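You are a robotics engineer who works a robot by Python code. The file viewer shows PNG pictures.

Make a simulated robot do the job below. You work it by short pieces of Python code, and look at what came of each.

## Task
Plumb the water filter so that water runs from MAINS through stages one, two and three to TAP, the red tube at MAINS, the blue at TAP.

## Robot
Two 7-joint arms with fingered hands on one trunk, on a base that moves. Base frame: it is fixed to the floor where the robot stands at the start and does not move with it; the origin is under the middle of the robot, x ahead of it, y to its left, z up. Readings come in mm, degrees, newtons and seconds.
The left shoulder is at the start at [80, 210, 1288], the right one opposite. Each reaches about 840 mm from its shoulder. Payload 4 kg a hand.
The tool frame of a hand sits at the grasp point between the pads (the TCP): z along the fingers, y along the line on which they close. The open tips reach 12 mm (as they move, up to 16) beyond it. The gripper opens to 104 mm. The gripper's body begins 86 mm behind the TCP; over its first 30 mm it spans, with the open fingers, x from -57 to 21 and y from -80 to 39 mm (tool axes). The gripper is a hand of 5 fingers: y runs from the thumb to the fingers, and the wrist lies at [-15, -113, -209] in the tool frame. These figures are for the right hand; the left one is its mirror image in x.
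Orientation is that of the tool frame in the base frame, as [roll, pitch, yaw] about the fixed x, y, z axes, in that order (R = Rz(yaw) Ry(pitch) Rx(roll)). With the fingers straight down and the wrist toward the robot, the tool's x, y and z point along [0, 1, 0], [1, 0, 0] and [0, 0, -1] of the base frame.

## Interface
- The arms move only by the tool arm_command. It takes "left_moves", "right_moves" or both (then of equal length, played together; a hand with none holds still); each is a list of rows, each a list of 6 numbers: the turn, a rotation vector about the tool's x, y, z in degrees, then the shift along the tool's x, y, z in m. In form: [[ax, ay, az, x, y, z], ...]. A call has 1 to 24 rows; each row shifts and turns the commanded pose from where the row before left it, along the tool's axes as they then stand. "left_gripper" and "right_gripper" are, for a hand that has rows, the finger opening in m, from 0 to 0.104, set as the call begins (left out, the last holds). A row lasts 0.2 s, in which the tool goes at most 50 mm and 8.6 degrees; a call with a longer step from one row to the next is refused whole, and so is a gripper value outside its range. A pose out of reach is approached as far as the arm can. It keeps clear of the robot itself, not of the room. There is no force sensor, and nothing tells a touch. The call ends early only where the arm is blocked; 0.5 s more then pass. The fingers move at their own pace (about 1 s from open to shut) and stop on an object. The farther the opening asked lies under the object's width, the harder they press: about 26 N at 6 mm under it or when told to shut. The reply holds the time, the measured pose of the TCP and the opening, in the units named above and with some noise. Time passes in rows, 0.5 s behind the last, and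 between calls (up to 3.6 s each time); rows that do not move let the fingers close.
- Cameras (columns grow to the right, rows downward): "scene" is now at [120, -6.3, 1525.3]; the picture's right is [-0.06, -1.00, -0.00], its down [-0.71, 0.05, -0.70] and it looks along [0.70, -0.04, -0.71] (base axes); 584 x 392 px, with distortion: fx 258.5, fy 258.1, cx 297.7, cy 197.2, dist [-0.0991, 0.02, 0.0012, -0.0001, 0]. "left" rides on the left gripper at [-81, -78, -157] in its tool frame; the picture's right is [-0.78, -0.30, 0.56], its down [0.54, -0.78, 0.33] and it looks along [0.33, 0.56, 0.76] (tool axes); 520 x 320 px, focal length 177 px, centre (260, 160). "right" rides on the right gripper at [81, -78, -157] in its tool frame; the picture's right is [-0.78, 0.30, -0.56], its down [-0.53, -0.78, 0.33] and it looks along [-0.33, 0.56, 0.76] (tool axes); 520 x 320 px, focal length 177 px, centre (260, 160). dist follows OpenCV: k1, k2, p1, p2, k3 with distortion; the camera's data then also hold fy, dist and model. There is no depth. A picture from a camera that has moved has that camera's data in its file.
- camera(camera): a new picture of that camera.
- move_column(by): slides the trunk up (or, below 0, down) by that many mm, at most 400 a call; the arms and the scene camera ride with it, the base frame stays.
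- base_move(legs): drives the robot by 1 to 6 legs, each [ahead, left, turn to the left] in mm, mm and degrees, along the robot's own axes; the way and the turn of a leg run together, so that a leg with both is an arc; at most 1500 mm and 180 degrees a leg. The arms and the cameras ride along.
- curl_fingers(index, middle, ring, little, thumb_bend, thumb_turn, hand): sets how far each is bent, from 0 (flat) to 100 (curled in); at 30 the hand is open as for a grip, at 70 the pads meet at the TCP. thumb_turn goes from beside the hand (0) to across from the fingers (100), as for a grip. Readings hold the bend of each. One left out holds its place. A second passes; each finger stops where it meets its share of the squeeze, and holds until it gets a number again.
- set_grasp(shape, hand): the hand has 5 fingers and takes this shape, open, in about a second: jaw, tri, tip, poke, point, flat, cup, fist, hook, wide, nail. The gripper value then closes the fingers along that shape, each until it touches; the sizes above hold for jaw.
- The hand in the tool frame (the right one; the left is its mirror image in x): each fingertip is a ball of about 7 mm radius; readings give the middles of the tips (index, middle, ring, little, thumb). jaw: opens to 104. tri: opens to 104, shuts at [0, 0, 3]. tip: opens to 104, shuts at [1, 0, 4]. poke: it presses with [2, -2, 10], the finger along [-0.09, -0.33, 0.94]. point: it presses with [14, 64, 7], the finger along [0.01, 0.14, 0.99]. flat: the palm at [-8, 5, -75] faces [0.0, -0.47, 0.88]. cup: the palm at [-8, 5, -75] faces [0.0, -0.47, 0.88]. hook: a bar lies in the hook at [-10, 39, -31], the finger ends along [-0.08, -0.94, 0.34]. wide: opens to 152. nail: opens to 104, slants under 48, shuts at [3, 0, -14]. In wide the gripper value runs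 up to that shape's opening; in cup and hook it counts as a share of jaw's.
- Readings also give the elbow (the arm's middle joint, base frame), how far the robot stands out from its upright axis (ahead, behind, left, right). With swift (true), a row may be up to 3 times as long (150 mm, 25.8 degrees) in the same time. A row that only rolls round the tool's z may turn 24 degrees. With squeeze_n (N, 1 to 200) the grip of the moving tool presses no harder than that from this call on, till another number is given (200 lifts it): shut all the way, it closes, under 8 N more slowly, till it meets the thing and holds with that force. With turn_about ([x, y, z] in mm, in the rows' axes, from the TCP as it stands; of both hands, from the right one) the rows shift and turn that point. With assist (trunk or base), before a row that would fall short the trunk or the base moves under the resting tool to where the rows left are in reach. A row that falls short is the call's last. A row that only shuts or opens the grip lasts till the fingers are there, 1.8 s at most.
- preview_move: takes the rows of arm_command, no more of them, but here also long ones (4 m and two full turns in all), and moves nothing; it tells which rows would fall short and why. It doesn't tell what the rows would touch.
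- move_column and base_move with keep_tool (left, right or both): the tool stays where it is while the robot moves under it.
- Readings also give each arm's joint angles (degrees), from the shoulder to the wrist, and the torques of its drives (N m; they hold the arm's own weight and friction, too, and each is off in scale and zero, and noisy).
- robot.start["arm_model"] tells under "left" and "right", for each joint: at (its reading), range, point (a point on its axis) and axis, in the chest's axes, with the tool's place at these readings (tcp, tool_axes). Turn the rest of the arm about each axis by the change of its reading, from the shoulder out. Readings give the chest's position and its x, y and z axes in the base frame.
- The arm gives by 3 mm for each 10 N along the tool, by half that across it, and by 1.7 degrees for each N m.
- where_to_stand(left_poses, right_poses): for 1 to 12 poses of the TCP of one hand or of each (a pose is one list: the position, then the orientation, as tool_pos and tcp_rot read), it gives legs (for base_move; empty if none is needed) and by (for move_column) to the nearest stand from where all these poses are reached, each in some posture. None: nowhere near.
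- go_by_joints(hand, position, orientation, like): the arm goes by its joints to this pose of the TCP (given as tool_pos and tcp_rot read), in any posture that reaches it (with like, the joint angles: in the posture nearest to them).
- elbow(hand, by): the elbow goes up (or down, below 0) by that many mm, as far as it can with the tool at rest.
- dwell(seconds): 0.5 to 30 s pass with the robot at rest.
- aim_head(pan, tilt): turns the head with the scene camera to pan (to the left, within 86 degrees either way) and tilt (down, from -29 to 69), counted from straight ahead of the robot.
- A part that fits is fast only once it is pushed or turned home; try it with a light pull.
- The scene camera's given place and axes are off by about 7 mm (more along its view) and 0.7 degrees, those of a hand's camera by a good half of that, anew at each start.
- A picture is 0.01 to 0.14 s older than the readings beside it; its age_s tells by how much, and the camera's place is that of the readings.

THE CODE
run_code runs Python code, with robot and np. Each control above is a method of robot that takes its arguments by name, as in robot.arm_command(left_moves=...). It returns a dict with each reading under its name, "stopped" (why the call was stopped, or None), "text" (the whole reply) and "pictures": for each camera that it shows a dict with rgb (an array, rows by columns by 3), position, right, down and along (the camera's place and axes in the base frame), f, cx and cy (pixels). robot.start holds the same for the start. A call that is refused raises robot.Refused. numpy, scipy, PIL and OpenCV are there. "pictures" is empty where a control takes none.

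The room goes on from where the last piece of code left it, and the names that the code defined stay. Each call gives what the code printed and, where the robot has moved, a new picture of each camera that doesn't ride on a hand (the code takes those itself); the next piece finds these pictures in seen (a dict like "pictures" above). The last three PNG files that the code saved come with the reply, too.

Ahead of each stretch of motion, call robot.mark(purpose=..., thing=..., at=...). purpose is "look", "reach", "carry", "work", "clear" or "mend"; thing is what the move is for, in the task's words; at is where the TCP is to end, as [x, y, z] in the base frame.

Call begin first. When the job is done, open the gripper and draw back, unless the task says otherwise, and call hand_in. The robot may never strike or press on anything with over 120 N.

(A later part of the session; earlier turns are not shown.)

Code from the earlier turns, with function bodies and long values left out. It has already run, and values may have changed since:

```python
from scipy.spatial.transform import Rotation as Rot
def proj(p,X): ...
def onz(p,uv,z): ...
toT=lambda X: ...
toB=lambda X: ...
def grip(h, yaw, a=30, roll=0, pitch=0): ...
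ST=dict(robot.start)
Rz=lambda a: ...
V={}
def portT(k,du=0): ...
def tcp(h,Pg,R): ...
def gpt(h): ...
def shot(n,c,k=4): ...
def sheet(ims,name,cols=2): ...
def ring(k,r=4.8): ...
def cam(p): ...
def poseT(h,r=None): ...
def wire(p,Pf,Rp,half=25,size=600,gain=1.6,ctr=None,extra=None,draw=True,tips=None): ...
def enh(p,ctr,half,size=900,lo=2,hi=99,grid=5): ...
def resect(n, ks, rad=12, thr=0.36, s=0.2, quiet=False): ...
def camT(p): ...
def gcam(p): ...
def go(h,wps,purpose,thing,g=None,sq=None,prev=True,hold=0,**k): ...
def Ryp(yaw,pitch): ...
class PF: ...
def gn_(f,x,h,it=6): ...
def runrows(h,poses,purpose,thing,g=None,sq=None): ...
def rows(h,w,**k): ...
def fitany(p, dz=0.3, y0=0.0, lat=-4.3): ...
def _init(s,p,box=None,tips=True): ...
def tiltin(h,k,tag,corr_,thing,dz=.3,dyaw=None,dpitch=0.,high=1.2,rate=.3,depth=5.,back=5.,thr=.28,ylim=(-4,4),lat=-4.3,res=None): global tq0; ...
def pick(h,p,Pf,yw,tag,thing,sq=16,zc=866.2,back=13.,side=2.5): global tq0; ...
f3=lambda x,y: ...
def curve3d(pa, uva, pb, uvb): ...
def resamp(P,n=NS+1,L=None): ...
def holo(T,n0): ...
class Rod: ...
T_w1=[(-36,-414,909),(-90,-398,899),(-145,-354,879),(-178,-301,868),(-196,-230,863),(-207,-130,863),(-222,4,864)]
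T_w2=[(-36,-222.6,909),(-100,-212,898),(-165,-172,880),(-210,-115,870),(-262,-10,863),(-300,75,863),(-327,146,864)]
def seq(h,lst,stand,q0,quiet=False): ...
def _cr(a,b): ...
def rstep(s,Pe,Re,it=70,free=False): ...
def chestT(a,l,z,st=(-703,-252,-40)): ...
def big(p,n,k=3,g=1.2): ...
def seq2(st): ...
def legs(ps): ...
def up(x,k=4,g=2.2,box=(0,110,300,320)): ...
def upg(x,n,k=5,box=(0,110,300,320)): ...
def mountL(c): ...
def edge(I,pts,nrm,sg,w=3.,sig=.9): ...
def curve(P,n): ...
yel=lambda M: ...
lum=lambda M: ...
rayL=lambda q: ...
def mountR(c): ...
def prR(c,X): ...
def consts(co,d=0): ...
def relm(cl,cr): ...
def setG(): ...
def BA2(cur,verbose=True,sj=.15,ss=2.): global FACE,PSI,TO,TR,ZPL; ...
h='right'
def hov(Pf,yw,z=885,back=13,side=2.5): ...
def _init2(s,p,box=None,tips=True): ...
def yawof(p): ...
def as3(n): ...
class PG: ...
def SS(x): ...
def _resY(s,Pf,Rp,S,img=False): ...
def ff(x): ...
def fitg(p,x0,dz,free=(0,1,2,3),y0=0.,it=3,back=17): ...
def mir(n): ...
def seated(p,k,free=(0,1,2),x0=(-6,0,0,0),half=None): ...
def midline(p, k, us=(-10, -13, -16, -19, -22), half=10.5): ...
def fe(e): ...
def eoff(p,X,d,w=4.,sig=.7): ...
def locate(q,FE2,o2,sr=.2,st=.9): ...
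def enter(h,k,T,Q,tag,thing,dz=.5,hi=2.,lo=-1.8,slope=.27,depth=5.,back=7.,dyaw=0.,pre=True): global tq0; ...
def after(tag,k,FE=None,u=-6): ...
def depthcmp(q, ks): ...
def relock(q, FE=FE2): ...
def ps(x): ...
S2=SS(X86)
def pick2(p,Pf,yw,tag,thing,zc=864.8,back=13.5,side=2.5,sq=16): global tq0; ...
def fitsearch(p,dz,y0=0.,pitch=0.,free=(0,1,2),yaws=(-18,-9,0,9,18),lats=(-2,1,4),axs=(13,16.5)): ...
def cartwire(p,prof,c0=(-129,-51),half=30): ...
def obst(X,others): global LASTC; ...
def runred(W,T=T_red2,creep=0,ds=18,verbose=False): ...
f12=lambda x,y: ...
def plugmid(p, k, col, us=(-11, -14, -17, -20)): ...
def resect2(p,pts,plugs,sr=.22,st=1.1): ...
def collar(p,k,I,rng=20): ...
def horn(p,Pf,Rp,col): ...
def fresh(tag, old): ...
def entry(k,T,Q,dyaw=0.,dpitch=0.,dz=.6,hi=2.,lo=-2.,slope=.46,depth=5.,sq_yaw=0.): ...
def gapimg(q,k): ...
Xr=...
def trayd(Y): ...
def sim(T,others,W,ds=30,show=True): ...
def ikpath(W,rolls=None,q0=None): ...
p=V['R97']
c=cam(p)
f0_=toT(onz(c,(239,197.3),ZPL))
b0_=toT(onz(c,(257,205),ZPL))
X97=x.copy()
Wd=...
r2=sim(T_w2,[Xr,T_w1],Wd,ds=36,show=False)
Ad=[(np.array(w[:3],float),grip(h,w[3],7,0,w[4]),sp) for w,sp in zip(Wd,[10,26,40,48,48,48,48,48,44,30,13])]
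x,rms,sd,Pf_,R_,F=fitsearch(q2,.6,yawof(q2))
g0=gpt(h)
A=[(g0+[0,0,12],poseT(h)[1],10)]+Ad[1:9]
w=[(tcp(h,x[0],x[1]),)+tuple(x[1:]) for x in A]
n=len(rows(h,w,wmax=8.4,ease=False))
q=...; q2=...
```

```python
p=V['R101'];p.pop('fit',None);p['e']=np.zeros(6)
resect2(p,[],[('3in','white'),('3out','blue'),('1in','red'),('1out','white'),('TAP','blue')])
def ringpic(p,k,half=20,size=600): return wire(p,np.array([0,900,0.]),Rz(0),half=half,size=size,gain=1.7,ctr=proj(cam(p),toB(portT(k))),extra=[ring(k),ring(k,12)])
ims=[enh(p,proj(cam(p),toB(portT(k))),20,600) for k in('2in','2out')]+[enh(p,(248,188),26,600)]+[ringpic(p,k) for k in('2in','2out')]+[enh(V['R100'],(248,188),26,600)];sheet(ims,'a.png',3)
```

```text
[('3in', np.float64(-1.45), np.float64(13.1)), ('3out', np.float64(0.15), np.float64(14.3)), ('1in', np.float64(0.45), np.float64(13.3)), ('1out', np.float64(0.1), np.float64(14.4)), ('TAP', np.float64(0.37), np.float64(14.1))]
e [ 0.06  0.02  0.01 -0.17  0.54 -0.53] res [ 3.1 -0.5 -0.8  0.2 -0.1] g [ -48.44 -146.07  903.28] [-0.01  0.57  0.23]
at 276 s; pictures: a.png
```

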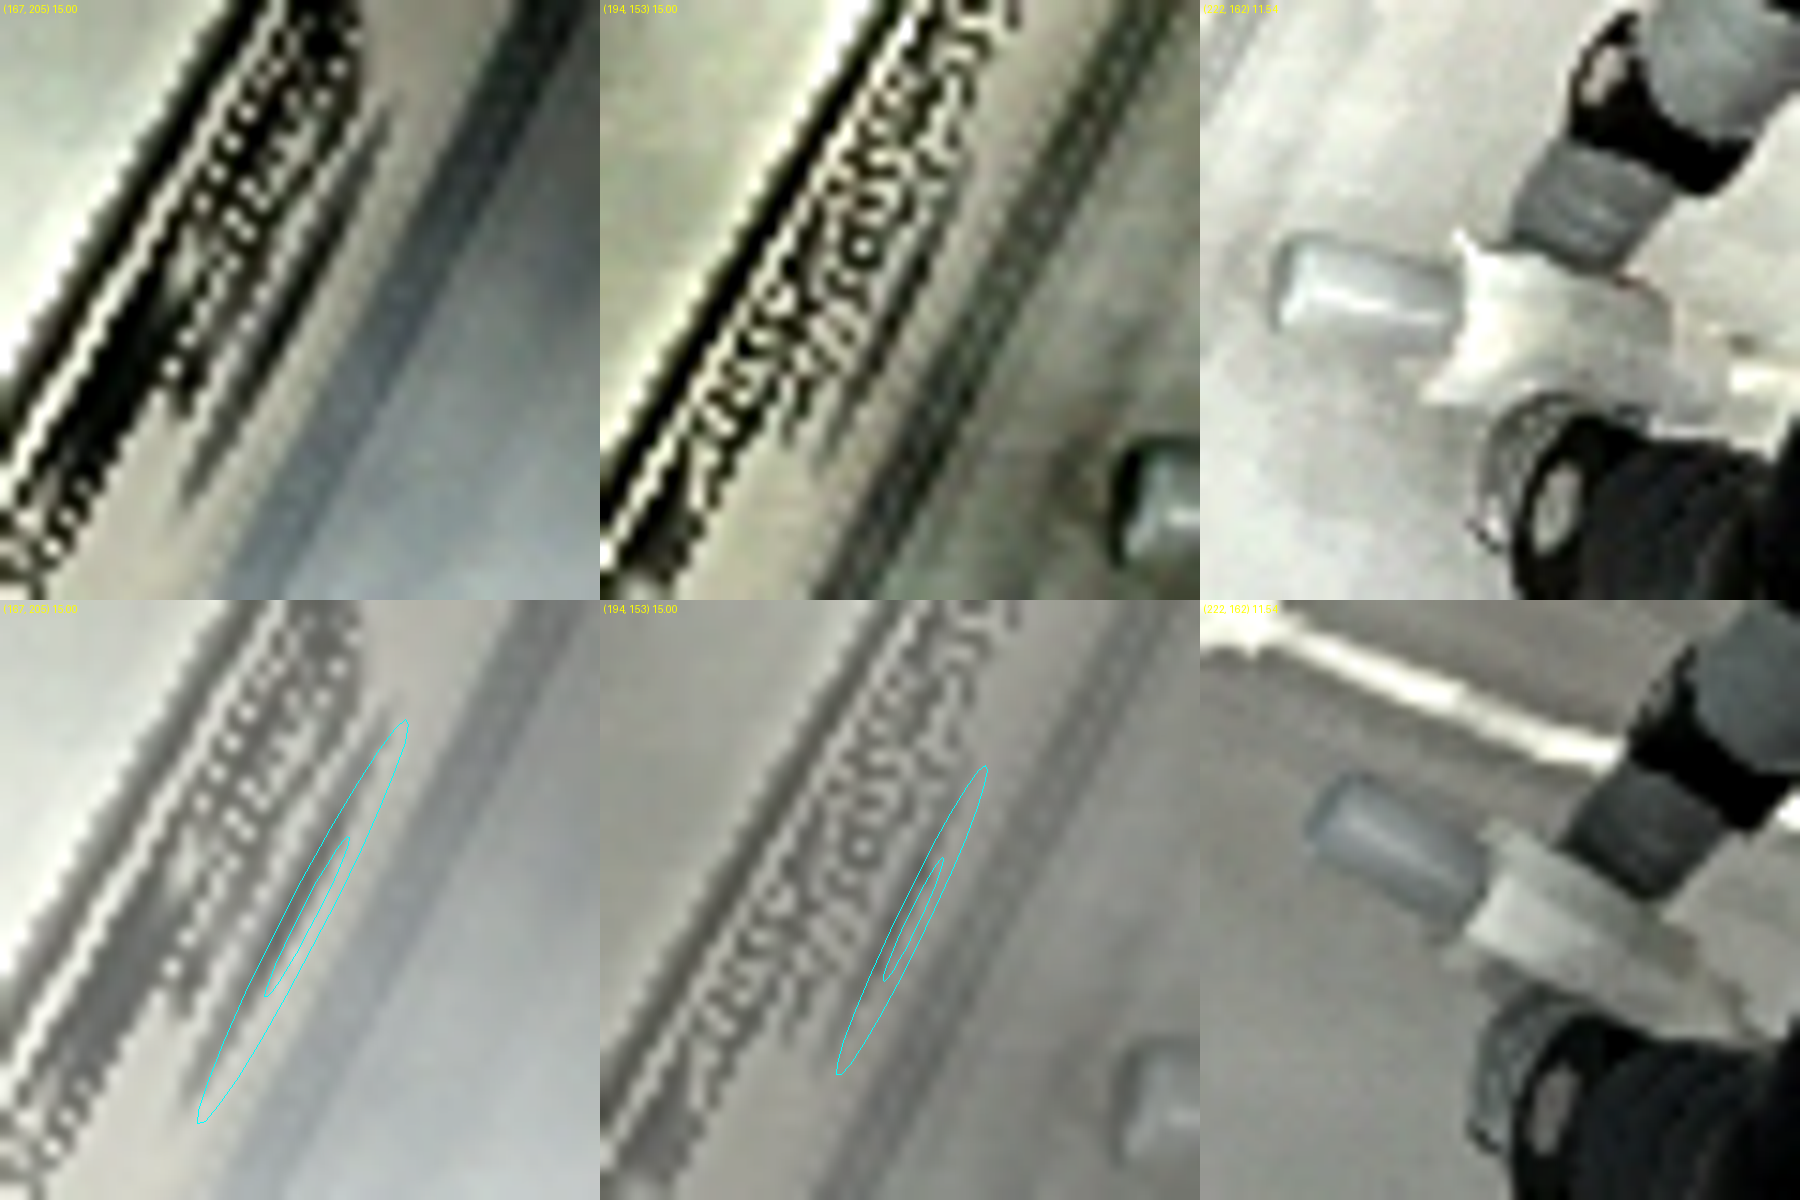

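```python
import inspect
h='right'
p=fresh('R102',V['R101'])
o=resect2(p,[(portT('2in'),np.array([185.4,225.0]),.25),(portT('2out'),np.array([212.7,172.7]),.25)],[('MAINS','red'),('3out','blue')] if False else [])
x,rms,sd,Pf,Rp,F=fitsearch(p,.6,0,10)
print(x,rms,sd,Pf,'tip',Pf+Rp[:,0]*S2['Ls'],portT('2out'))
big(p,'b.png',2)
sheet([enh(p,(246,186),40,800),wire(p,Pf,Rp,half=40,size=800,gain=1.5,ctr=(246,186),extra=[ring('2out')])],'a.png',2)
sheet([ringpic(p,'2in'),ringpic(p,'2out')],'c.png',2)
```

```text
[]
e [-0.18  0.18  0.07  0.7   0.86  0.33] res [-0.5 -0.4  0.9  0.7] g [ -50.21 -146.    902.56] [-1.78  0.64 -0.49]
[ 14.34   3.71 -15.79  10.  ] 0.24458819332846782 [0.08 0.18 0.54] [ -36.62 -146.13  905.65] tip [ -21.23 -150.49  908.47] [   0.   -143.    908.03]
at 279 s; pictures: b.png, a.png, c.png
```

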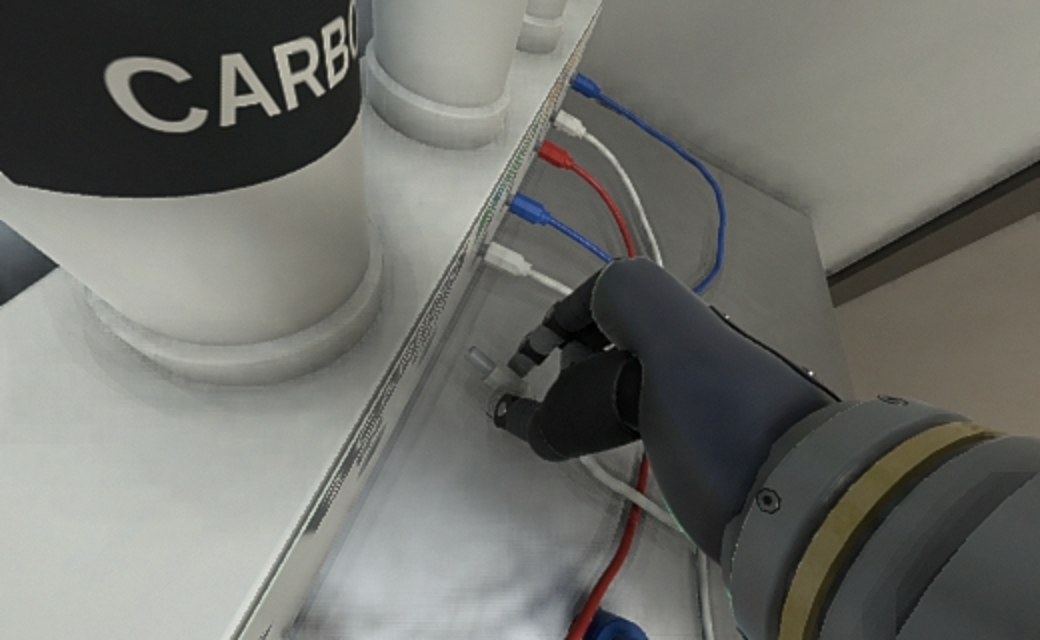

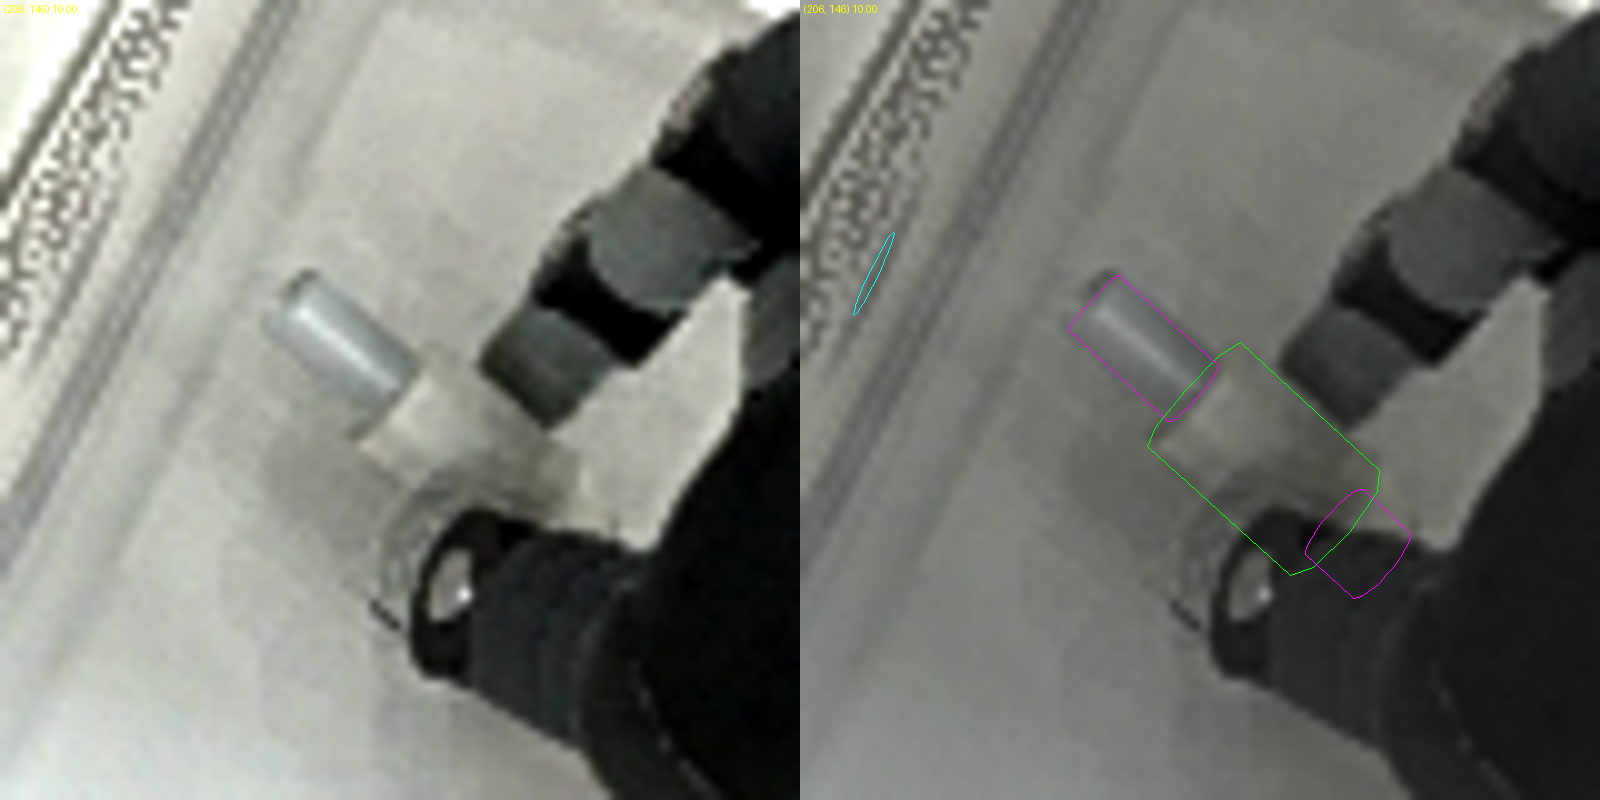

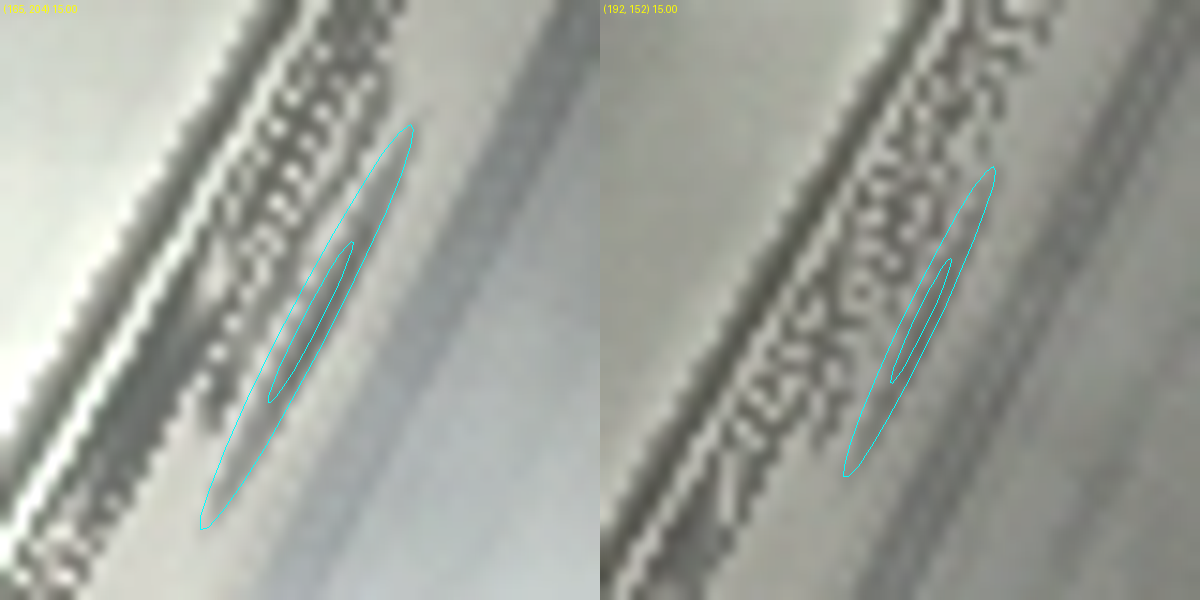

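```python
print(ST['right_fingertips'],ST['right_opening'],V['R101']['st']['right_fingertips'])
o=resect2(p,[(portT('2in'),np.array([185.4,225.0]),.25),(portT('2out'),np.array([212.7,172.7]),.25)],[('3out','blue'),('1in','red'),('TAP','blue')])
for pit in(-5,0,5,10,15,20):
    x,rms,sd,Pf,Rp,F=fitg(p,[14.3,3.7,-15.8,pit],.6,(0,1,2),0)
    print(pit,x,round(rms,4),'tip',Pf+Rp[:,0]*S2['Ls'])
sheet([enh(V[n],(246,186),30,600) for n in('R100','R101','R102')],'a.png',3)
```

```text
[[4.2, 12.2, 4.2], [-8.8, -2.5, -57.7], [-24.9, -5.7, -65.2], [-36.7, -5.0, -70.9], [0.8, -12.9, 3.0]] 11.9 [[4.2, 12.2, 4.2], [-8.8, -2.5, -57.7], [-24.9, -5.7, -65.2], [-36.7, -5.0, -70.9], [0.8, -12.9, 3.0]]
[('3out', np.float64(0.3), np.float64(14.5)), ('1in', np.float64(0.72), np.float64(13.3)), ('TAP', np.float64(0.6), np.float64(14.2))]
e [-0.03  0.26  0.05  0.77  0.92 -0.73] res [-0.4 -0.3  0.5  2.  -0.3 -0.7  0.2] g [ -50.26 -145.92  903.68] [-1.83  0.71  0.63]
-5 [ 13.24   6.59 -20.54  -5.  ] 0.2272 tip [ -22.75 -149.64  901.71]
0 [ 13.39   5.73 -20.46   0.  ] 0.2464 tip [ -22.49 -150.55  904.28]
5 [ 14.03   5.94 -18.57   5.  ] 0.2463 tip [ -21.67 -149.58  906.92]
10 [ 14.39   4.04 -16.47  10.  ] 0.2482 tip [ -21.33 -150.44  909.6 ]
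15 [ 14.88   3.6  -13.18  15.  ] 0.2452 tip [ -20.99 -149.18  912.34]
20 [15.69  3.11 -9.45 20.  ] 0.2527 tip [ -20.66 -147.74  915.2 ]
at 279 s; pictures: a.png
```

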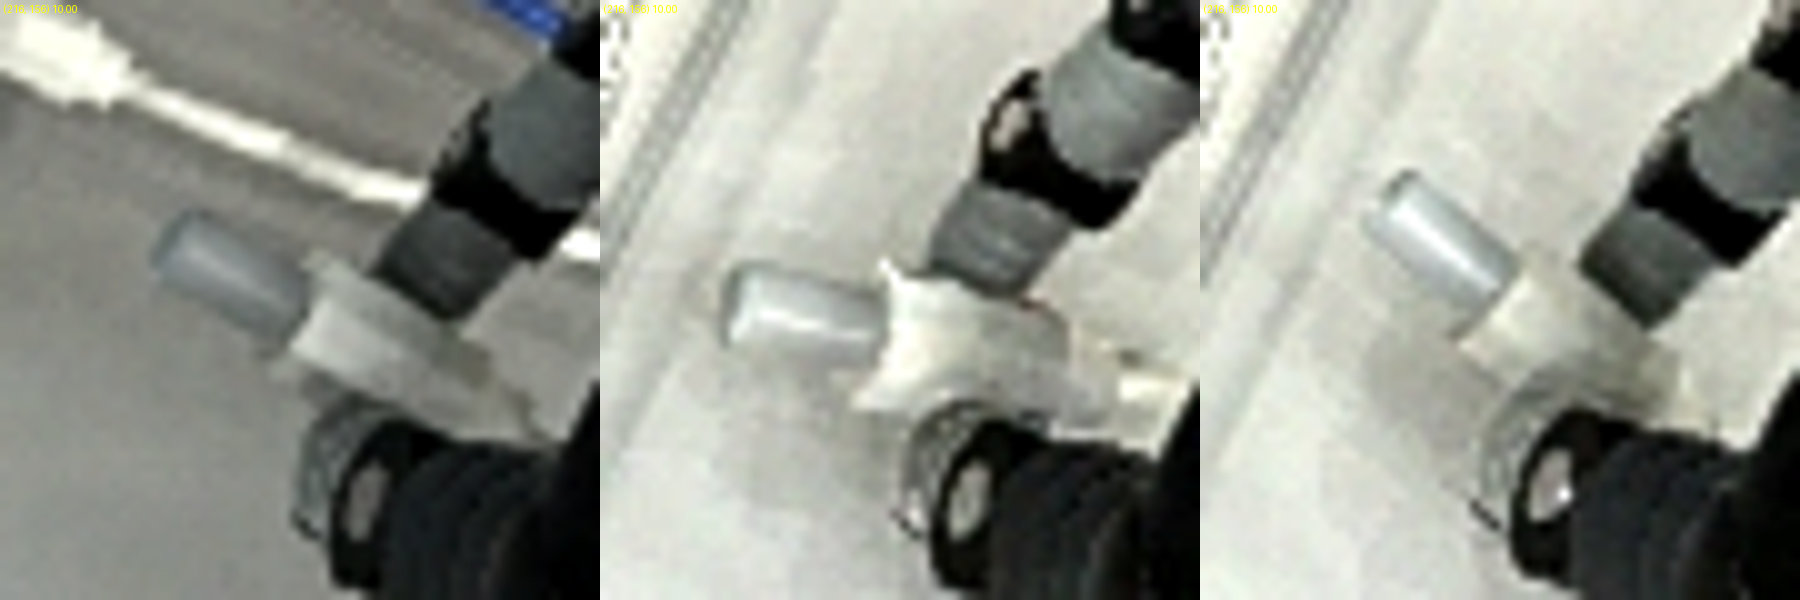

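```python
ims=[]
for n in('R103','R104','R105'):
    r=robot.camera(camera='right');print({k:r[k] for k in r if k in('time','right_fingertips','right_opening')}, list(r.keys())[:6])
    q=fresh(n,p);ims.append(enh(q,(246,186),30,600))
sheet(ims,'a.png',3)
```

```text
{} ['stopped', 'text', 'taken', 'pictures']
{} ['stopped', 'text', 'taken', 'pictures']
{} ['stopped', 'text', 'taken', 'pictures']
at 279 s; pictures: a.png
```

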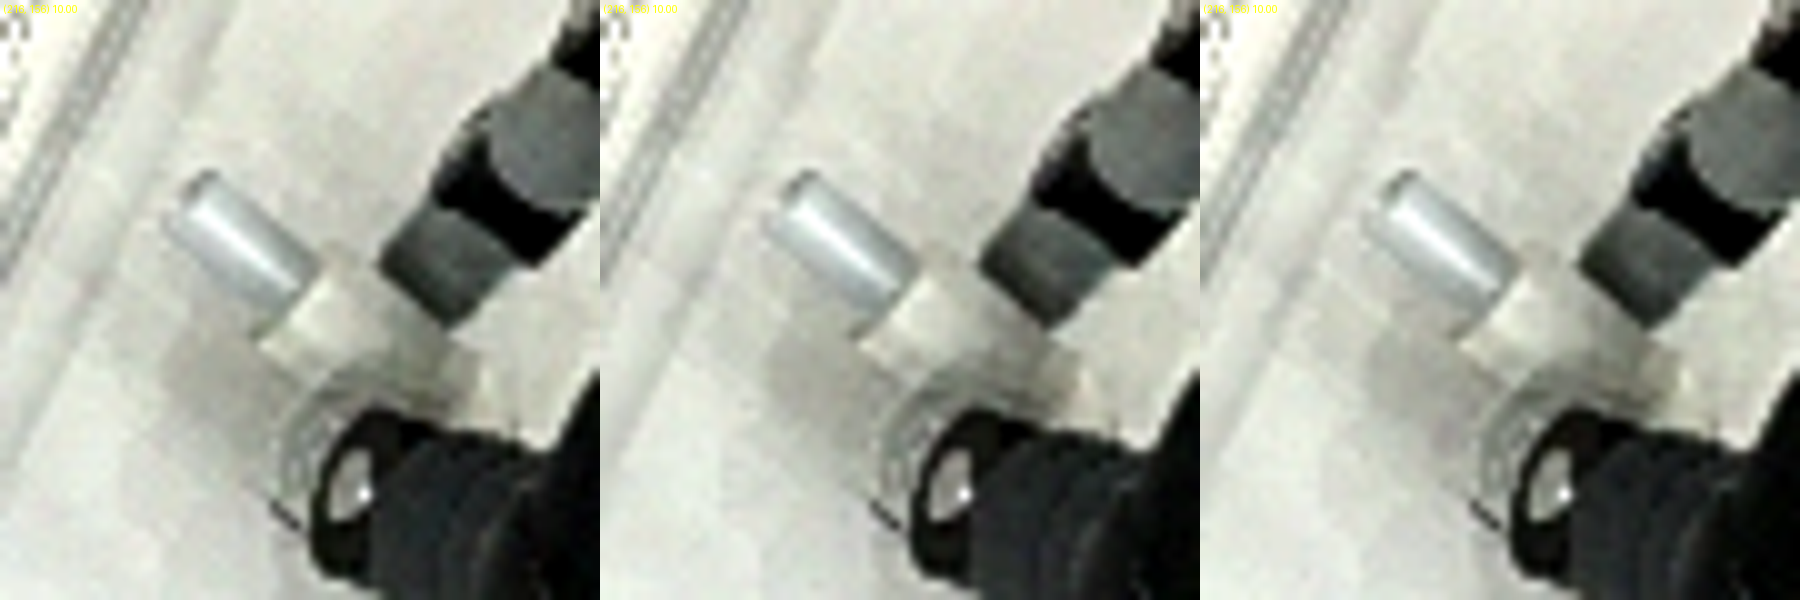

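```python
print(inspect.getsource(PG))
pa=dict(p);pa['rgb']=np.clip(np.mean([V[n]['rgb'].astype(float) for n in('R102','R103','R104','R105')],0)+.5,0,255).astype(np.uint8)
def scan(p,x0,y0=0.,dz=.6,pits=(-10,-5,0,5,10,15),back=10):
    x,rms,sd,Pf,Rp,F=fitg(p,x0,dz,(0,1,2),y0,back=back);Q=gcam(p);out=[]
    for pit in pits:
        def ps(v):
            R_=Ryp(y0+v[2],pit);return Q+Rz(y0)@[0,v[1],dz]+R_[:,0]*v[0],R_@Rot.from_euler('x',F.roll,degrees=True).as_matrix()
        v=x[:3]+np.array([0,-.19,.42])*(pit-x0[3])
        v,rms,sd=gn_(lambda v:F.res(*ps(v),S2),v,np.array([.3,.3,1]),5);P_,R_=ps(v);o=camT(p)[0];vw=(o-P_)/np.linalg.norm(o-P_)
        print(pit,v,round(rms,4),'face',round(np.degrees(np.arcsin(R_[:,0]@vw)),1),'tip',P_+R_[:,0]*S2['Ls']);out.append(rms)
    return F
print(camT(pa)[0])
F=scan(pa,[13.4,5.7,-20,0])
print('R100');x=fitsearch(V['R100'],.6,yawof(V['R100']),5)[0];print(x,yawof(V['R100']));F0=scan(V['R100'],x,yawof(V['R100']))
print('R101');x=fitsearch(V['R101'],.6,0,5)[0];print(x);F1=scan(V['R101'],x)
```

```text
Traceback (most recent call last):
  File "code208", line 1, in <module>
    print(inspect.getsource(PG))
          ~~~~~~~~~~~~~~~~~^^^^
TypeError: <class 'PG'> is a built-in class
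at 279 s; pictures: none, as the robot has not moved
```

```python
pa=dict(p);pa['rgb']=np.clip(np.mean([V[n]['rgb'].astype(float) for n in('R102','R103','R104','R105')],0)+.5,0,255).astype(np.uint8)
def scan(p,x0,y0=0.,dz=.6,pits=(-10,-5,0,5,10,15),back=10):
    x,rms,sd,Pf,Rp,F=fitg(p,x0,dz,(0,1,2),y0,back=back);Q=gcam(p);out=[]
    for pit in pits:
        def ps(v):
            R_=Ryp(y0+v[2],pit);return Q+Rz(y0)@[0,v[1],dz]+R_[:,0]*v[0],R_@Rot.from_euler('x',F.roll,degrees=True).as_matrix()
        v=x[:3]+np.array([0,-.19,.42])*(pit-x0[3])
        v,rms,sd=gn_(lambda v:F.res(*ps(v),S2),v,np.array([.3,.3,1]),5);P_,R_=ps(v);o=camT(p)[0];vw=(o-P_)/np.linalg.norm(o-P_)
        print(pit,v,round(rms,4),'face',round(np.degrees(np.arcsin(R_[:,0]@vw)),1),'tip',P_+R_[:,0]*S2['Ls']);out.append(rms)
    return F
print(camT(pa)[0])
F=scan(pa,[13.4,5.7,-20,0])
print('R100');x=fitsearch(V['R100'],.6,yawof(V['R100']),5)[0];print(x,yawof(V['R100']));F0=scan(V['R100'],x,yawof(V['R100']))
print('R101');x=fitsearch(V['R101'],.6,0,5)[0];print(x);F1=scan(V['R101'],x)
```

```text
[ -18.54  -64.18 1086.43]
-10 [ 12.71   5.78 -21.04] 0.2857 face -12.0 tip [ -23.65 -150.38  899.25]
-5 [ 12.95   5.58 -18.25] 0.2704 face -6.4 tip [ -22.64 -149.45  901.74]
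0 [ 13.18   5.15 -19.16] 0.2519 face -2.4 tip [ -22.47 -150.44  904.28]
5 [ 14.37   5.38 -17.94] 0.2791 face 2.3 tip [ -21.25 -149.93  906.95]
10 [ 15.05   6.14 -21.29] 0.336 face 5.4 tip [ -21.55 -150.97  909.71]
15 [ 15.92   8.18 -28.57] 0.4845 face 7.1 tip [ -22.98 -152.6   912.6 ]
R100
[12.19 -0.21  2.86  5.  ] 0.22521069300798557
-10 [10.64  1.69 -4.84] 0.3399 face -6.3 tip [ -56.08 -156.76  993.03]
-5 [11.08  1.76 -3.35] 0.3305 face -1.3 tip [ -55.29 -156.04  995.31]
0 [11.33  0.9  -2.96] 0.2885 face 3.3 tip [ -54.92 -156.73  997.69]
5 [12.16 -0.41  2.82] 0.2103 face 10.1 tip [ -54.2  -155.23 1000.17]
10 [13.05 -0.28  4.32] 0.2088 face 15.0 tip [ -53.71 -154.32 1002.78]
15 [13.52  0.31  0.68] 0.2369 face 18.0 tip [ -53.71 -155.55 1005.4 ]
R101
[14.41  2.38 11.8   5.  ]
-10 [13.21  3.28  9.02] 0.4031 face -0.8 tip [ -19.79 -138.24  898.76]
-5 [13.33  3.49  9.18] 0.3571 face 3.9 tip [ -19.35 -137.88  901.3 ]
0 [13.87  1.83 11.79] 0.2673 face 9.5 tip [ -18.96 -138.09  903.88]
5 [14.48  2.11 12.72] 0.2427 face 14.4 tip [ -18.58 -137.23  906.55]
10 [15.41  2.17 14.32] 0.2359 face 19.4 tip [ -18.23 -136.19  909.37]
15 [17.51 -0.31 21.7 ] 0.259 face 26.6 tip [ -18.14 -134.33  912.61]
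at 279 s; pictures: none, as the robot has not moved
```

```python
T=np.array([-22.0,-150.2,905.3]);Q=gcam(p);M=Ryp(11,0)
d=np.array([-5.,-143.,908.6])-M@(T-Q)-Q;print(d)
runrows(h,[(d*s,Ryp(11*s,0)) for s in(.2,.5,.8,1.)],'carry','white tube, end for stage two OUT')
tq0=np.array(ST['right_joint torques'])
p=shot('R106',h,3);print(gpt(h),gcam(p),yawof(p),ST['right_fingertips'][0],ST['right_fingertips'][4],ST['right_opening'])
big(p,'b.png',2)
sheet([ringpic(p,'2in'),ringpic(p,'2out')],'c.png',2)
x,rms,sd,Pf,Rp,F=fitsearch(p,.6,yawof(p),2,yaws=(-27,-18,-9,0),lats=(1,4,6));print(x,rms,Pf+Rp[:,0]*S2['Ls'])
sheet([enh(p,(246,186),40,800),wire(p,Pf,Rp,half=40,size=800,gain=1.5,ctr=(246,186),extra=[ring('2out')])],'a.png',2)
```

```text
[16.7   1.73  3.3 ]
[ -34.8  -144.37  906.54] [ -32.87 -143.96  907.21] 11.049461091897285 [0.9, 11.1, 5.0] [5.5, -13.9, 3.3] 10.9
[ 14.53   4.78 -26.01   2.  ] 0.2803621353074241 [  -4.07 -147.21  908.88]
at 280 s; pictures: scene, b.png, c.png, a.png
```

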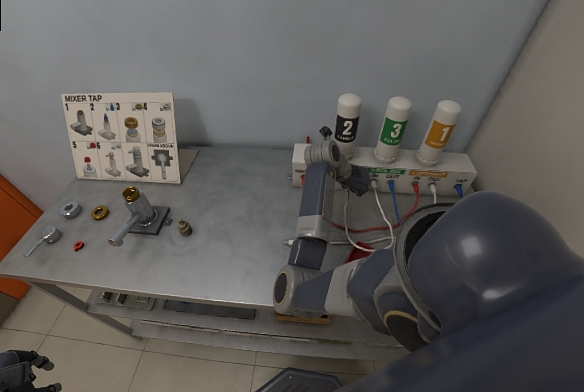

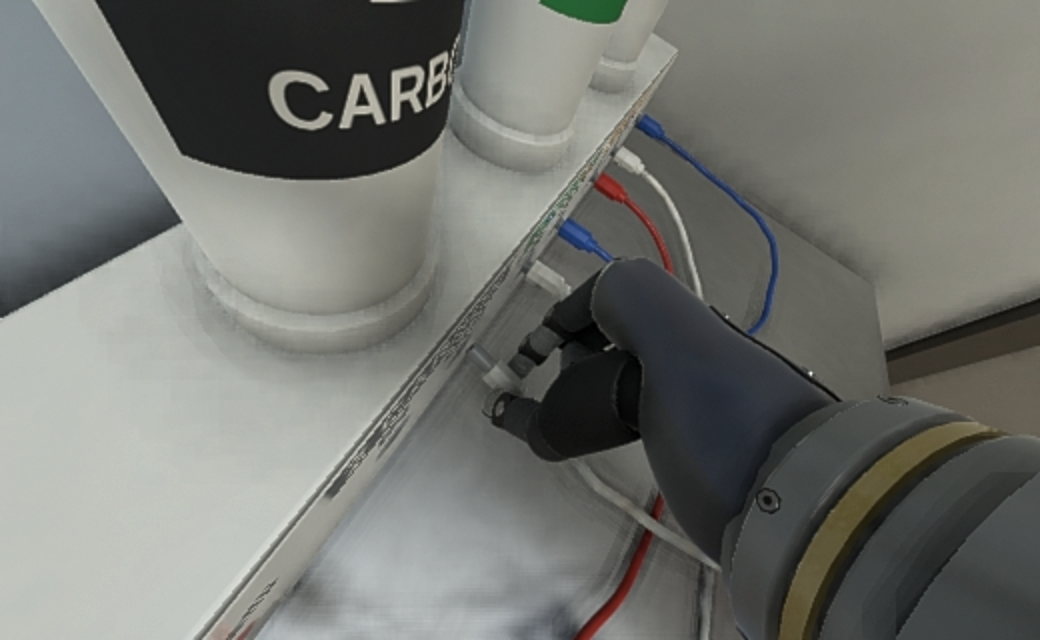

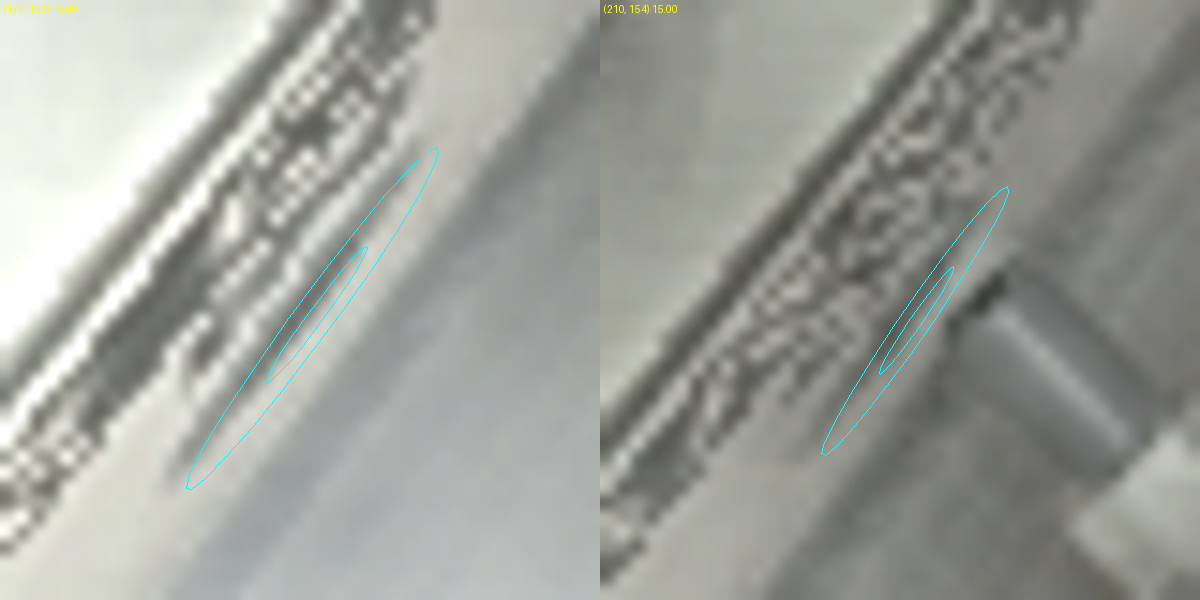

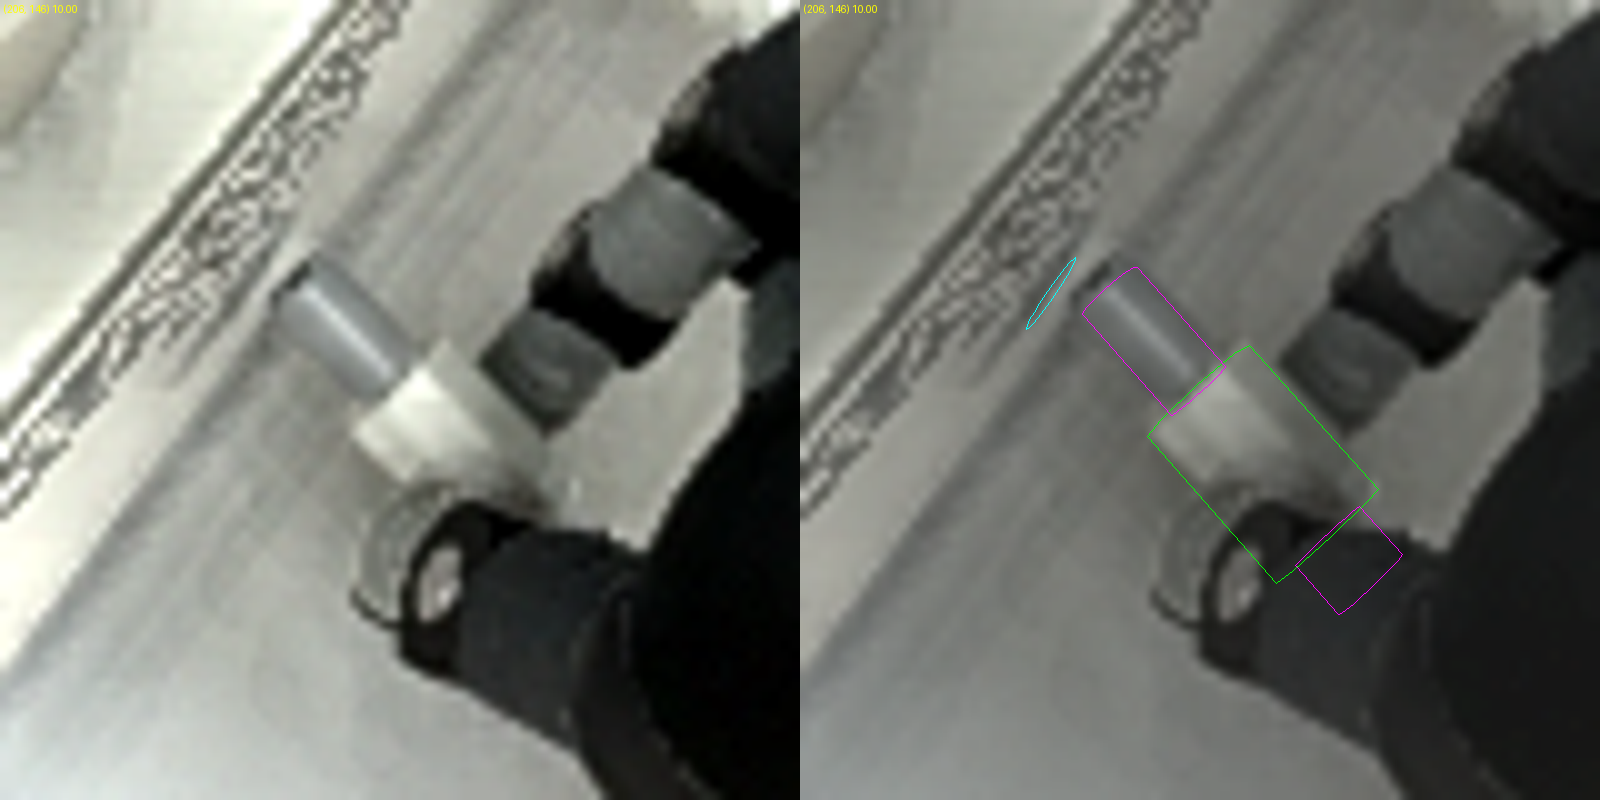

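```python
p0=V['R106'];c=cam(p0)
pts=[(portT('2in'),proj(c,toB(portT('2in')))+[-.93,-.33],.25),(portT('2out'),proj(c,toB(portT('2out')))+[-.87,-.2],.25)]
p=fresh('R107',p0)
o=resect2(p,pts,[('3out','blue'),('1in','red'),('TAP','blue')])
y0=yawof(p)
x,rms,sd,Pf,Rp,F=fitsearch(p,.6,y0,2,yaws=(-34,-27,-18,-9),lats=(1,4,6));print(x,rms,Pf+Rp[:,0]*S2['Ls'])
F=scan(p,x,y0)
sheet([enh(p,(240,180),24,800),wire(p,Pf,Rp,half=24,size=800,gain=1.7,ctr=(240,180),extra=[ring('2out'),ring('2out',12)])],'a.png',2)
sheet([gapimg(p,'2out'),gapimg(p,'2in'),gapimg(p,'3in')],'b.png',3)
I=p['rgb'].astype(float).mean(2)
for k in('2in','2out'):
    t,us,M_=collar(p,k,I);print(k,np.round(M_[:,8:13].mean(1)))
```

```text
[('3out', np.float64(0.5), np.float64(14.5)), ('1in', np.float64(0.47), np.float64(13.3)), ('TAP', np.float64(0.3), np.float64(14.0))]
e [-0.04  0.06 -0.02  0.74  0.09 -0.21] res [-0.   0.1  0.1 -0.1 -0.2 -0.1  0.2] g [ -33.8  -144.14  907.59] [-0.93 -0.18  0.38]
[ 14.41   4.54 -25.5    2.  ] 0.2781723834533687 [  -5.   -147.34  909.26]
-10 [ 14.86   7.96 -29.64] 0.316 face -16.1 tip [  -6.29 -146.1   902.79]
-5 [ 14.98   7.51 -26.3 ] 0.2992 face -10.4 tip [  -5.22 -144.96  905.47]
0 [ 15.79   7.61 -28.94] 0.2707 face -7.1 tip [  -4.77 -146.52  908.19]
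5 [ 15.63   6.92 -24.98] 0.2263 face -1.0 tip [  -4.3  -145.    910.96]
10 [ 16.7    7.78 -25.95] 0.2728 face 3.0 tip [  -3.94 -144.85  913.91]
15 [ 18.14   8.58 -26.89] 0.3848 face 6.9 tip [  -3.49 -144.79  917.09]
2in [111. 112. 114. 114. 113. 114. 113. 112. 108. 106. 103.  99. 100.  99.  98.  97.  91.  89.  90.  88.  89.  88.  89.  92.  93.  94. 100. 102. 103. 106. 105.
 113. 119. 124. 127. 127. 127. 127. 127. 126. 125.]
2out [83. 83. 82. 81. 83. 83. 83. 82. 79. 77. 76. 77. 80. 75. 73. 71. 69. 68. 68. 68. 67. 63. 62. 65. 69. 71. 69. 72. 74. 75. 76. 79. 81. 83. 86. 92. 93. 94. 96.
 98. 98.]
at 280 s; pictures: a.png, b.png
```

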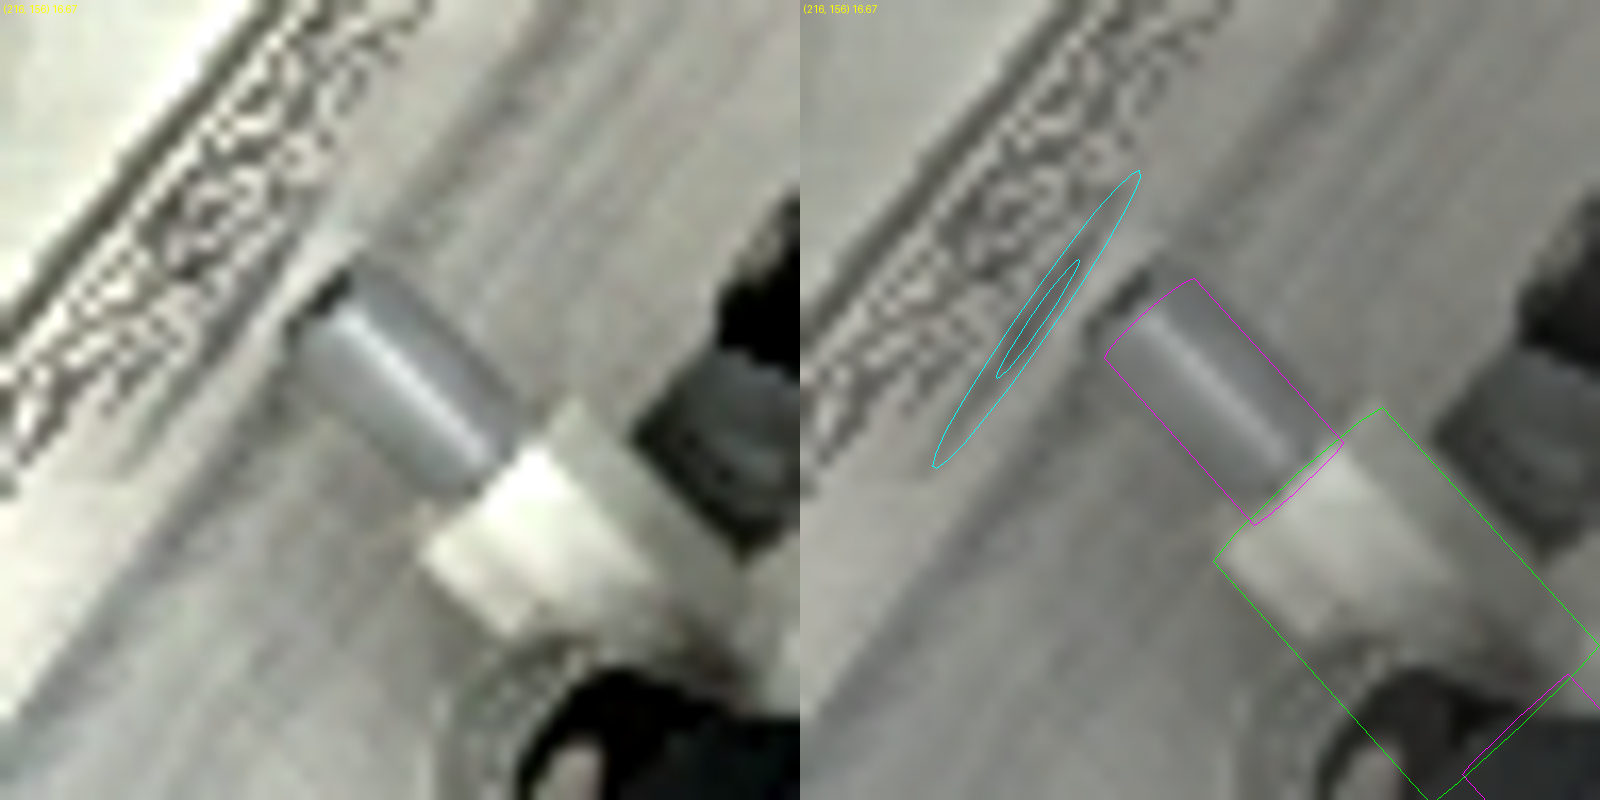

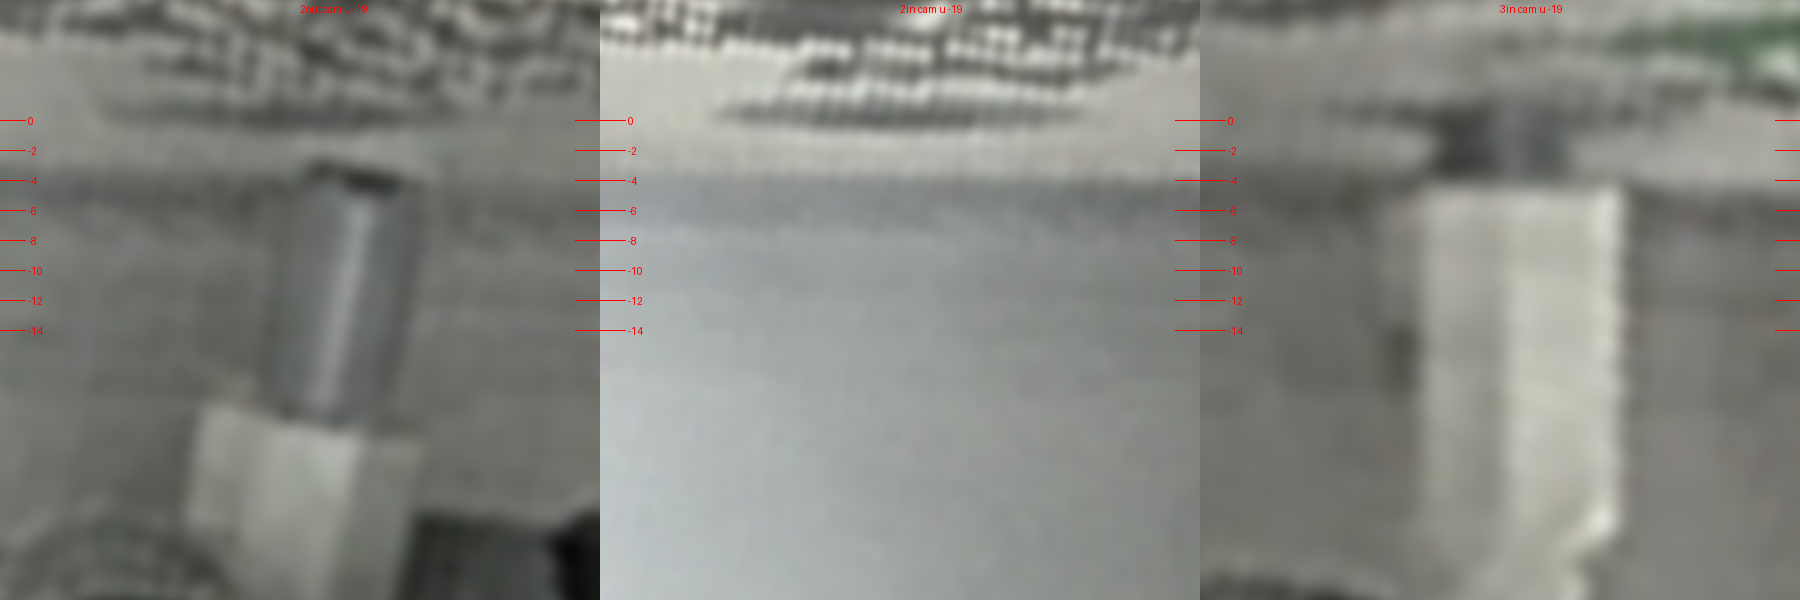

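```python
T=np.array([-3.6,-145.7,911.0]);Q=gcam(p)
ps_=entry('2out',T,Q,hi=2.2,lo=-2.2,sq_yaw=-11)
for d,M in ps_: print(np.round(d,1))
tq0=np.array(ST['right_joint torques'])
runrows(h,ps_,'work','white tube, end for stage two OUT')
q=after('R108','2out',u=-15)
sheet([gapimg(q,'2out'),gapimg(q,'2in'),gapimg(q,'3in')],'b.png',3)
```

```text
[ 0.6  3.7 -0.8]
[ 3.3  3.7 -0.8]
[ 4.8  3.5 -1.2]
[ 5.6  2.7 -3. ]
[ 6.1  1.7 -5.2]
[ 6.8  1.1 -2.1]
[ 7.7 -1.1 -1. ]
[ 8.4 -2.7 -0.2]
R108 g [ -26.52 -146.66  905.62] [ -25.8  -147.85  906.37] F [1.69 2.42 2.71] [3.9, 12.0, 4.8] [2.1, -12.8, 3.7] 10.4
at 282 s; pictures: scene, a.png, b.png
```

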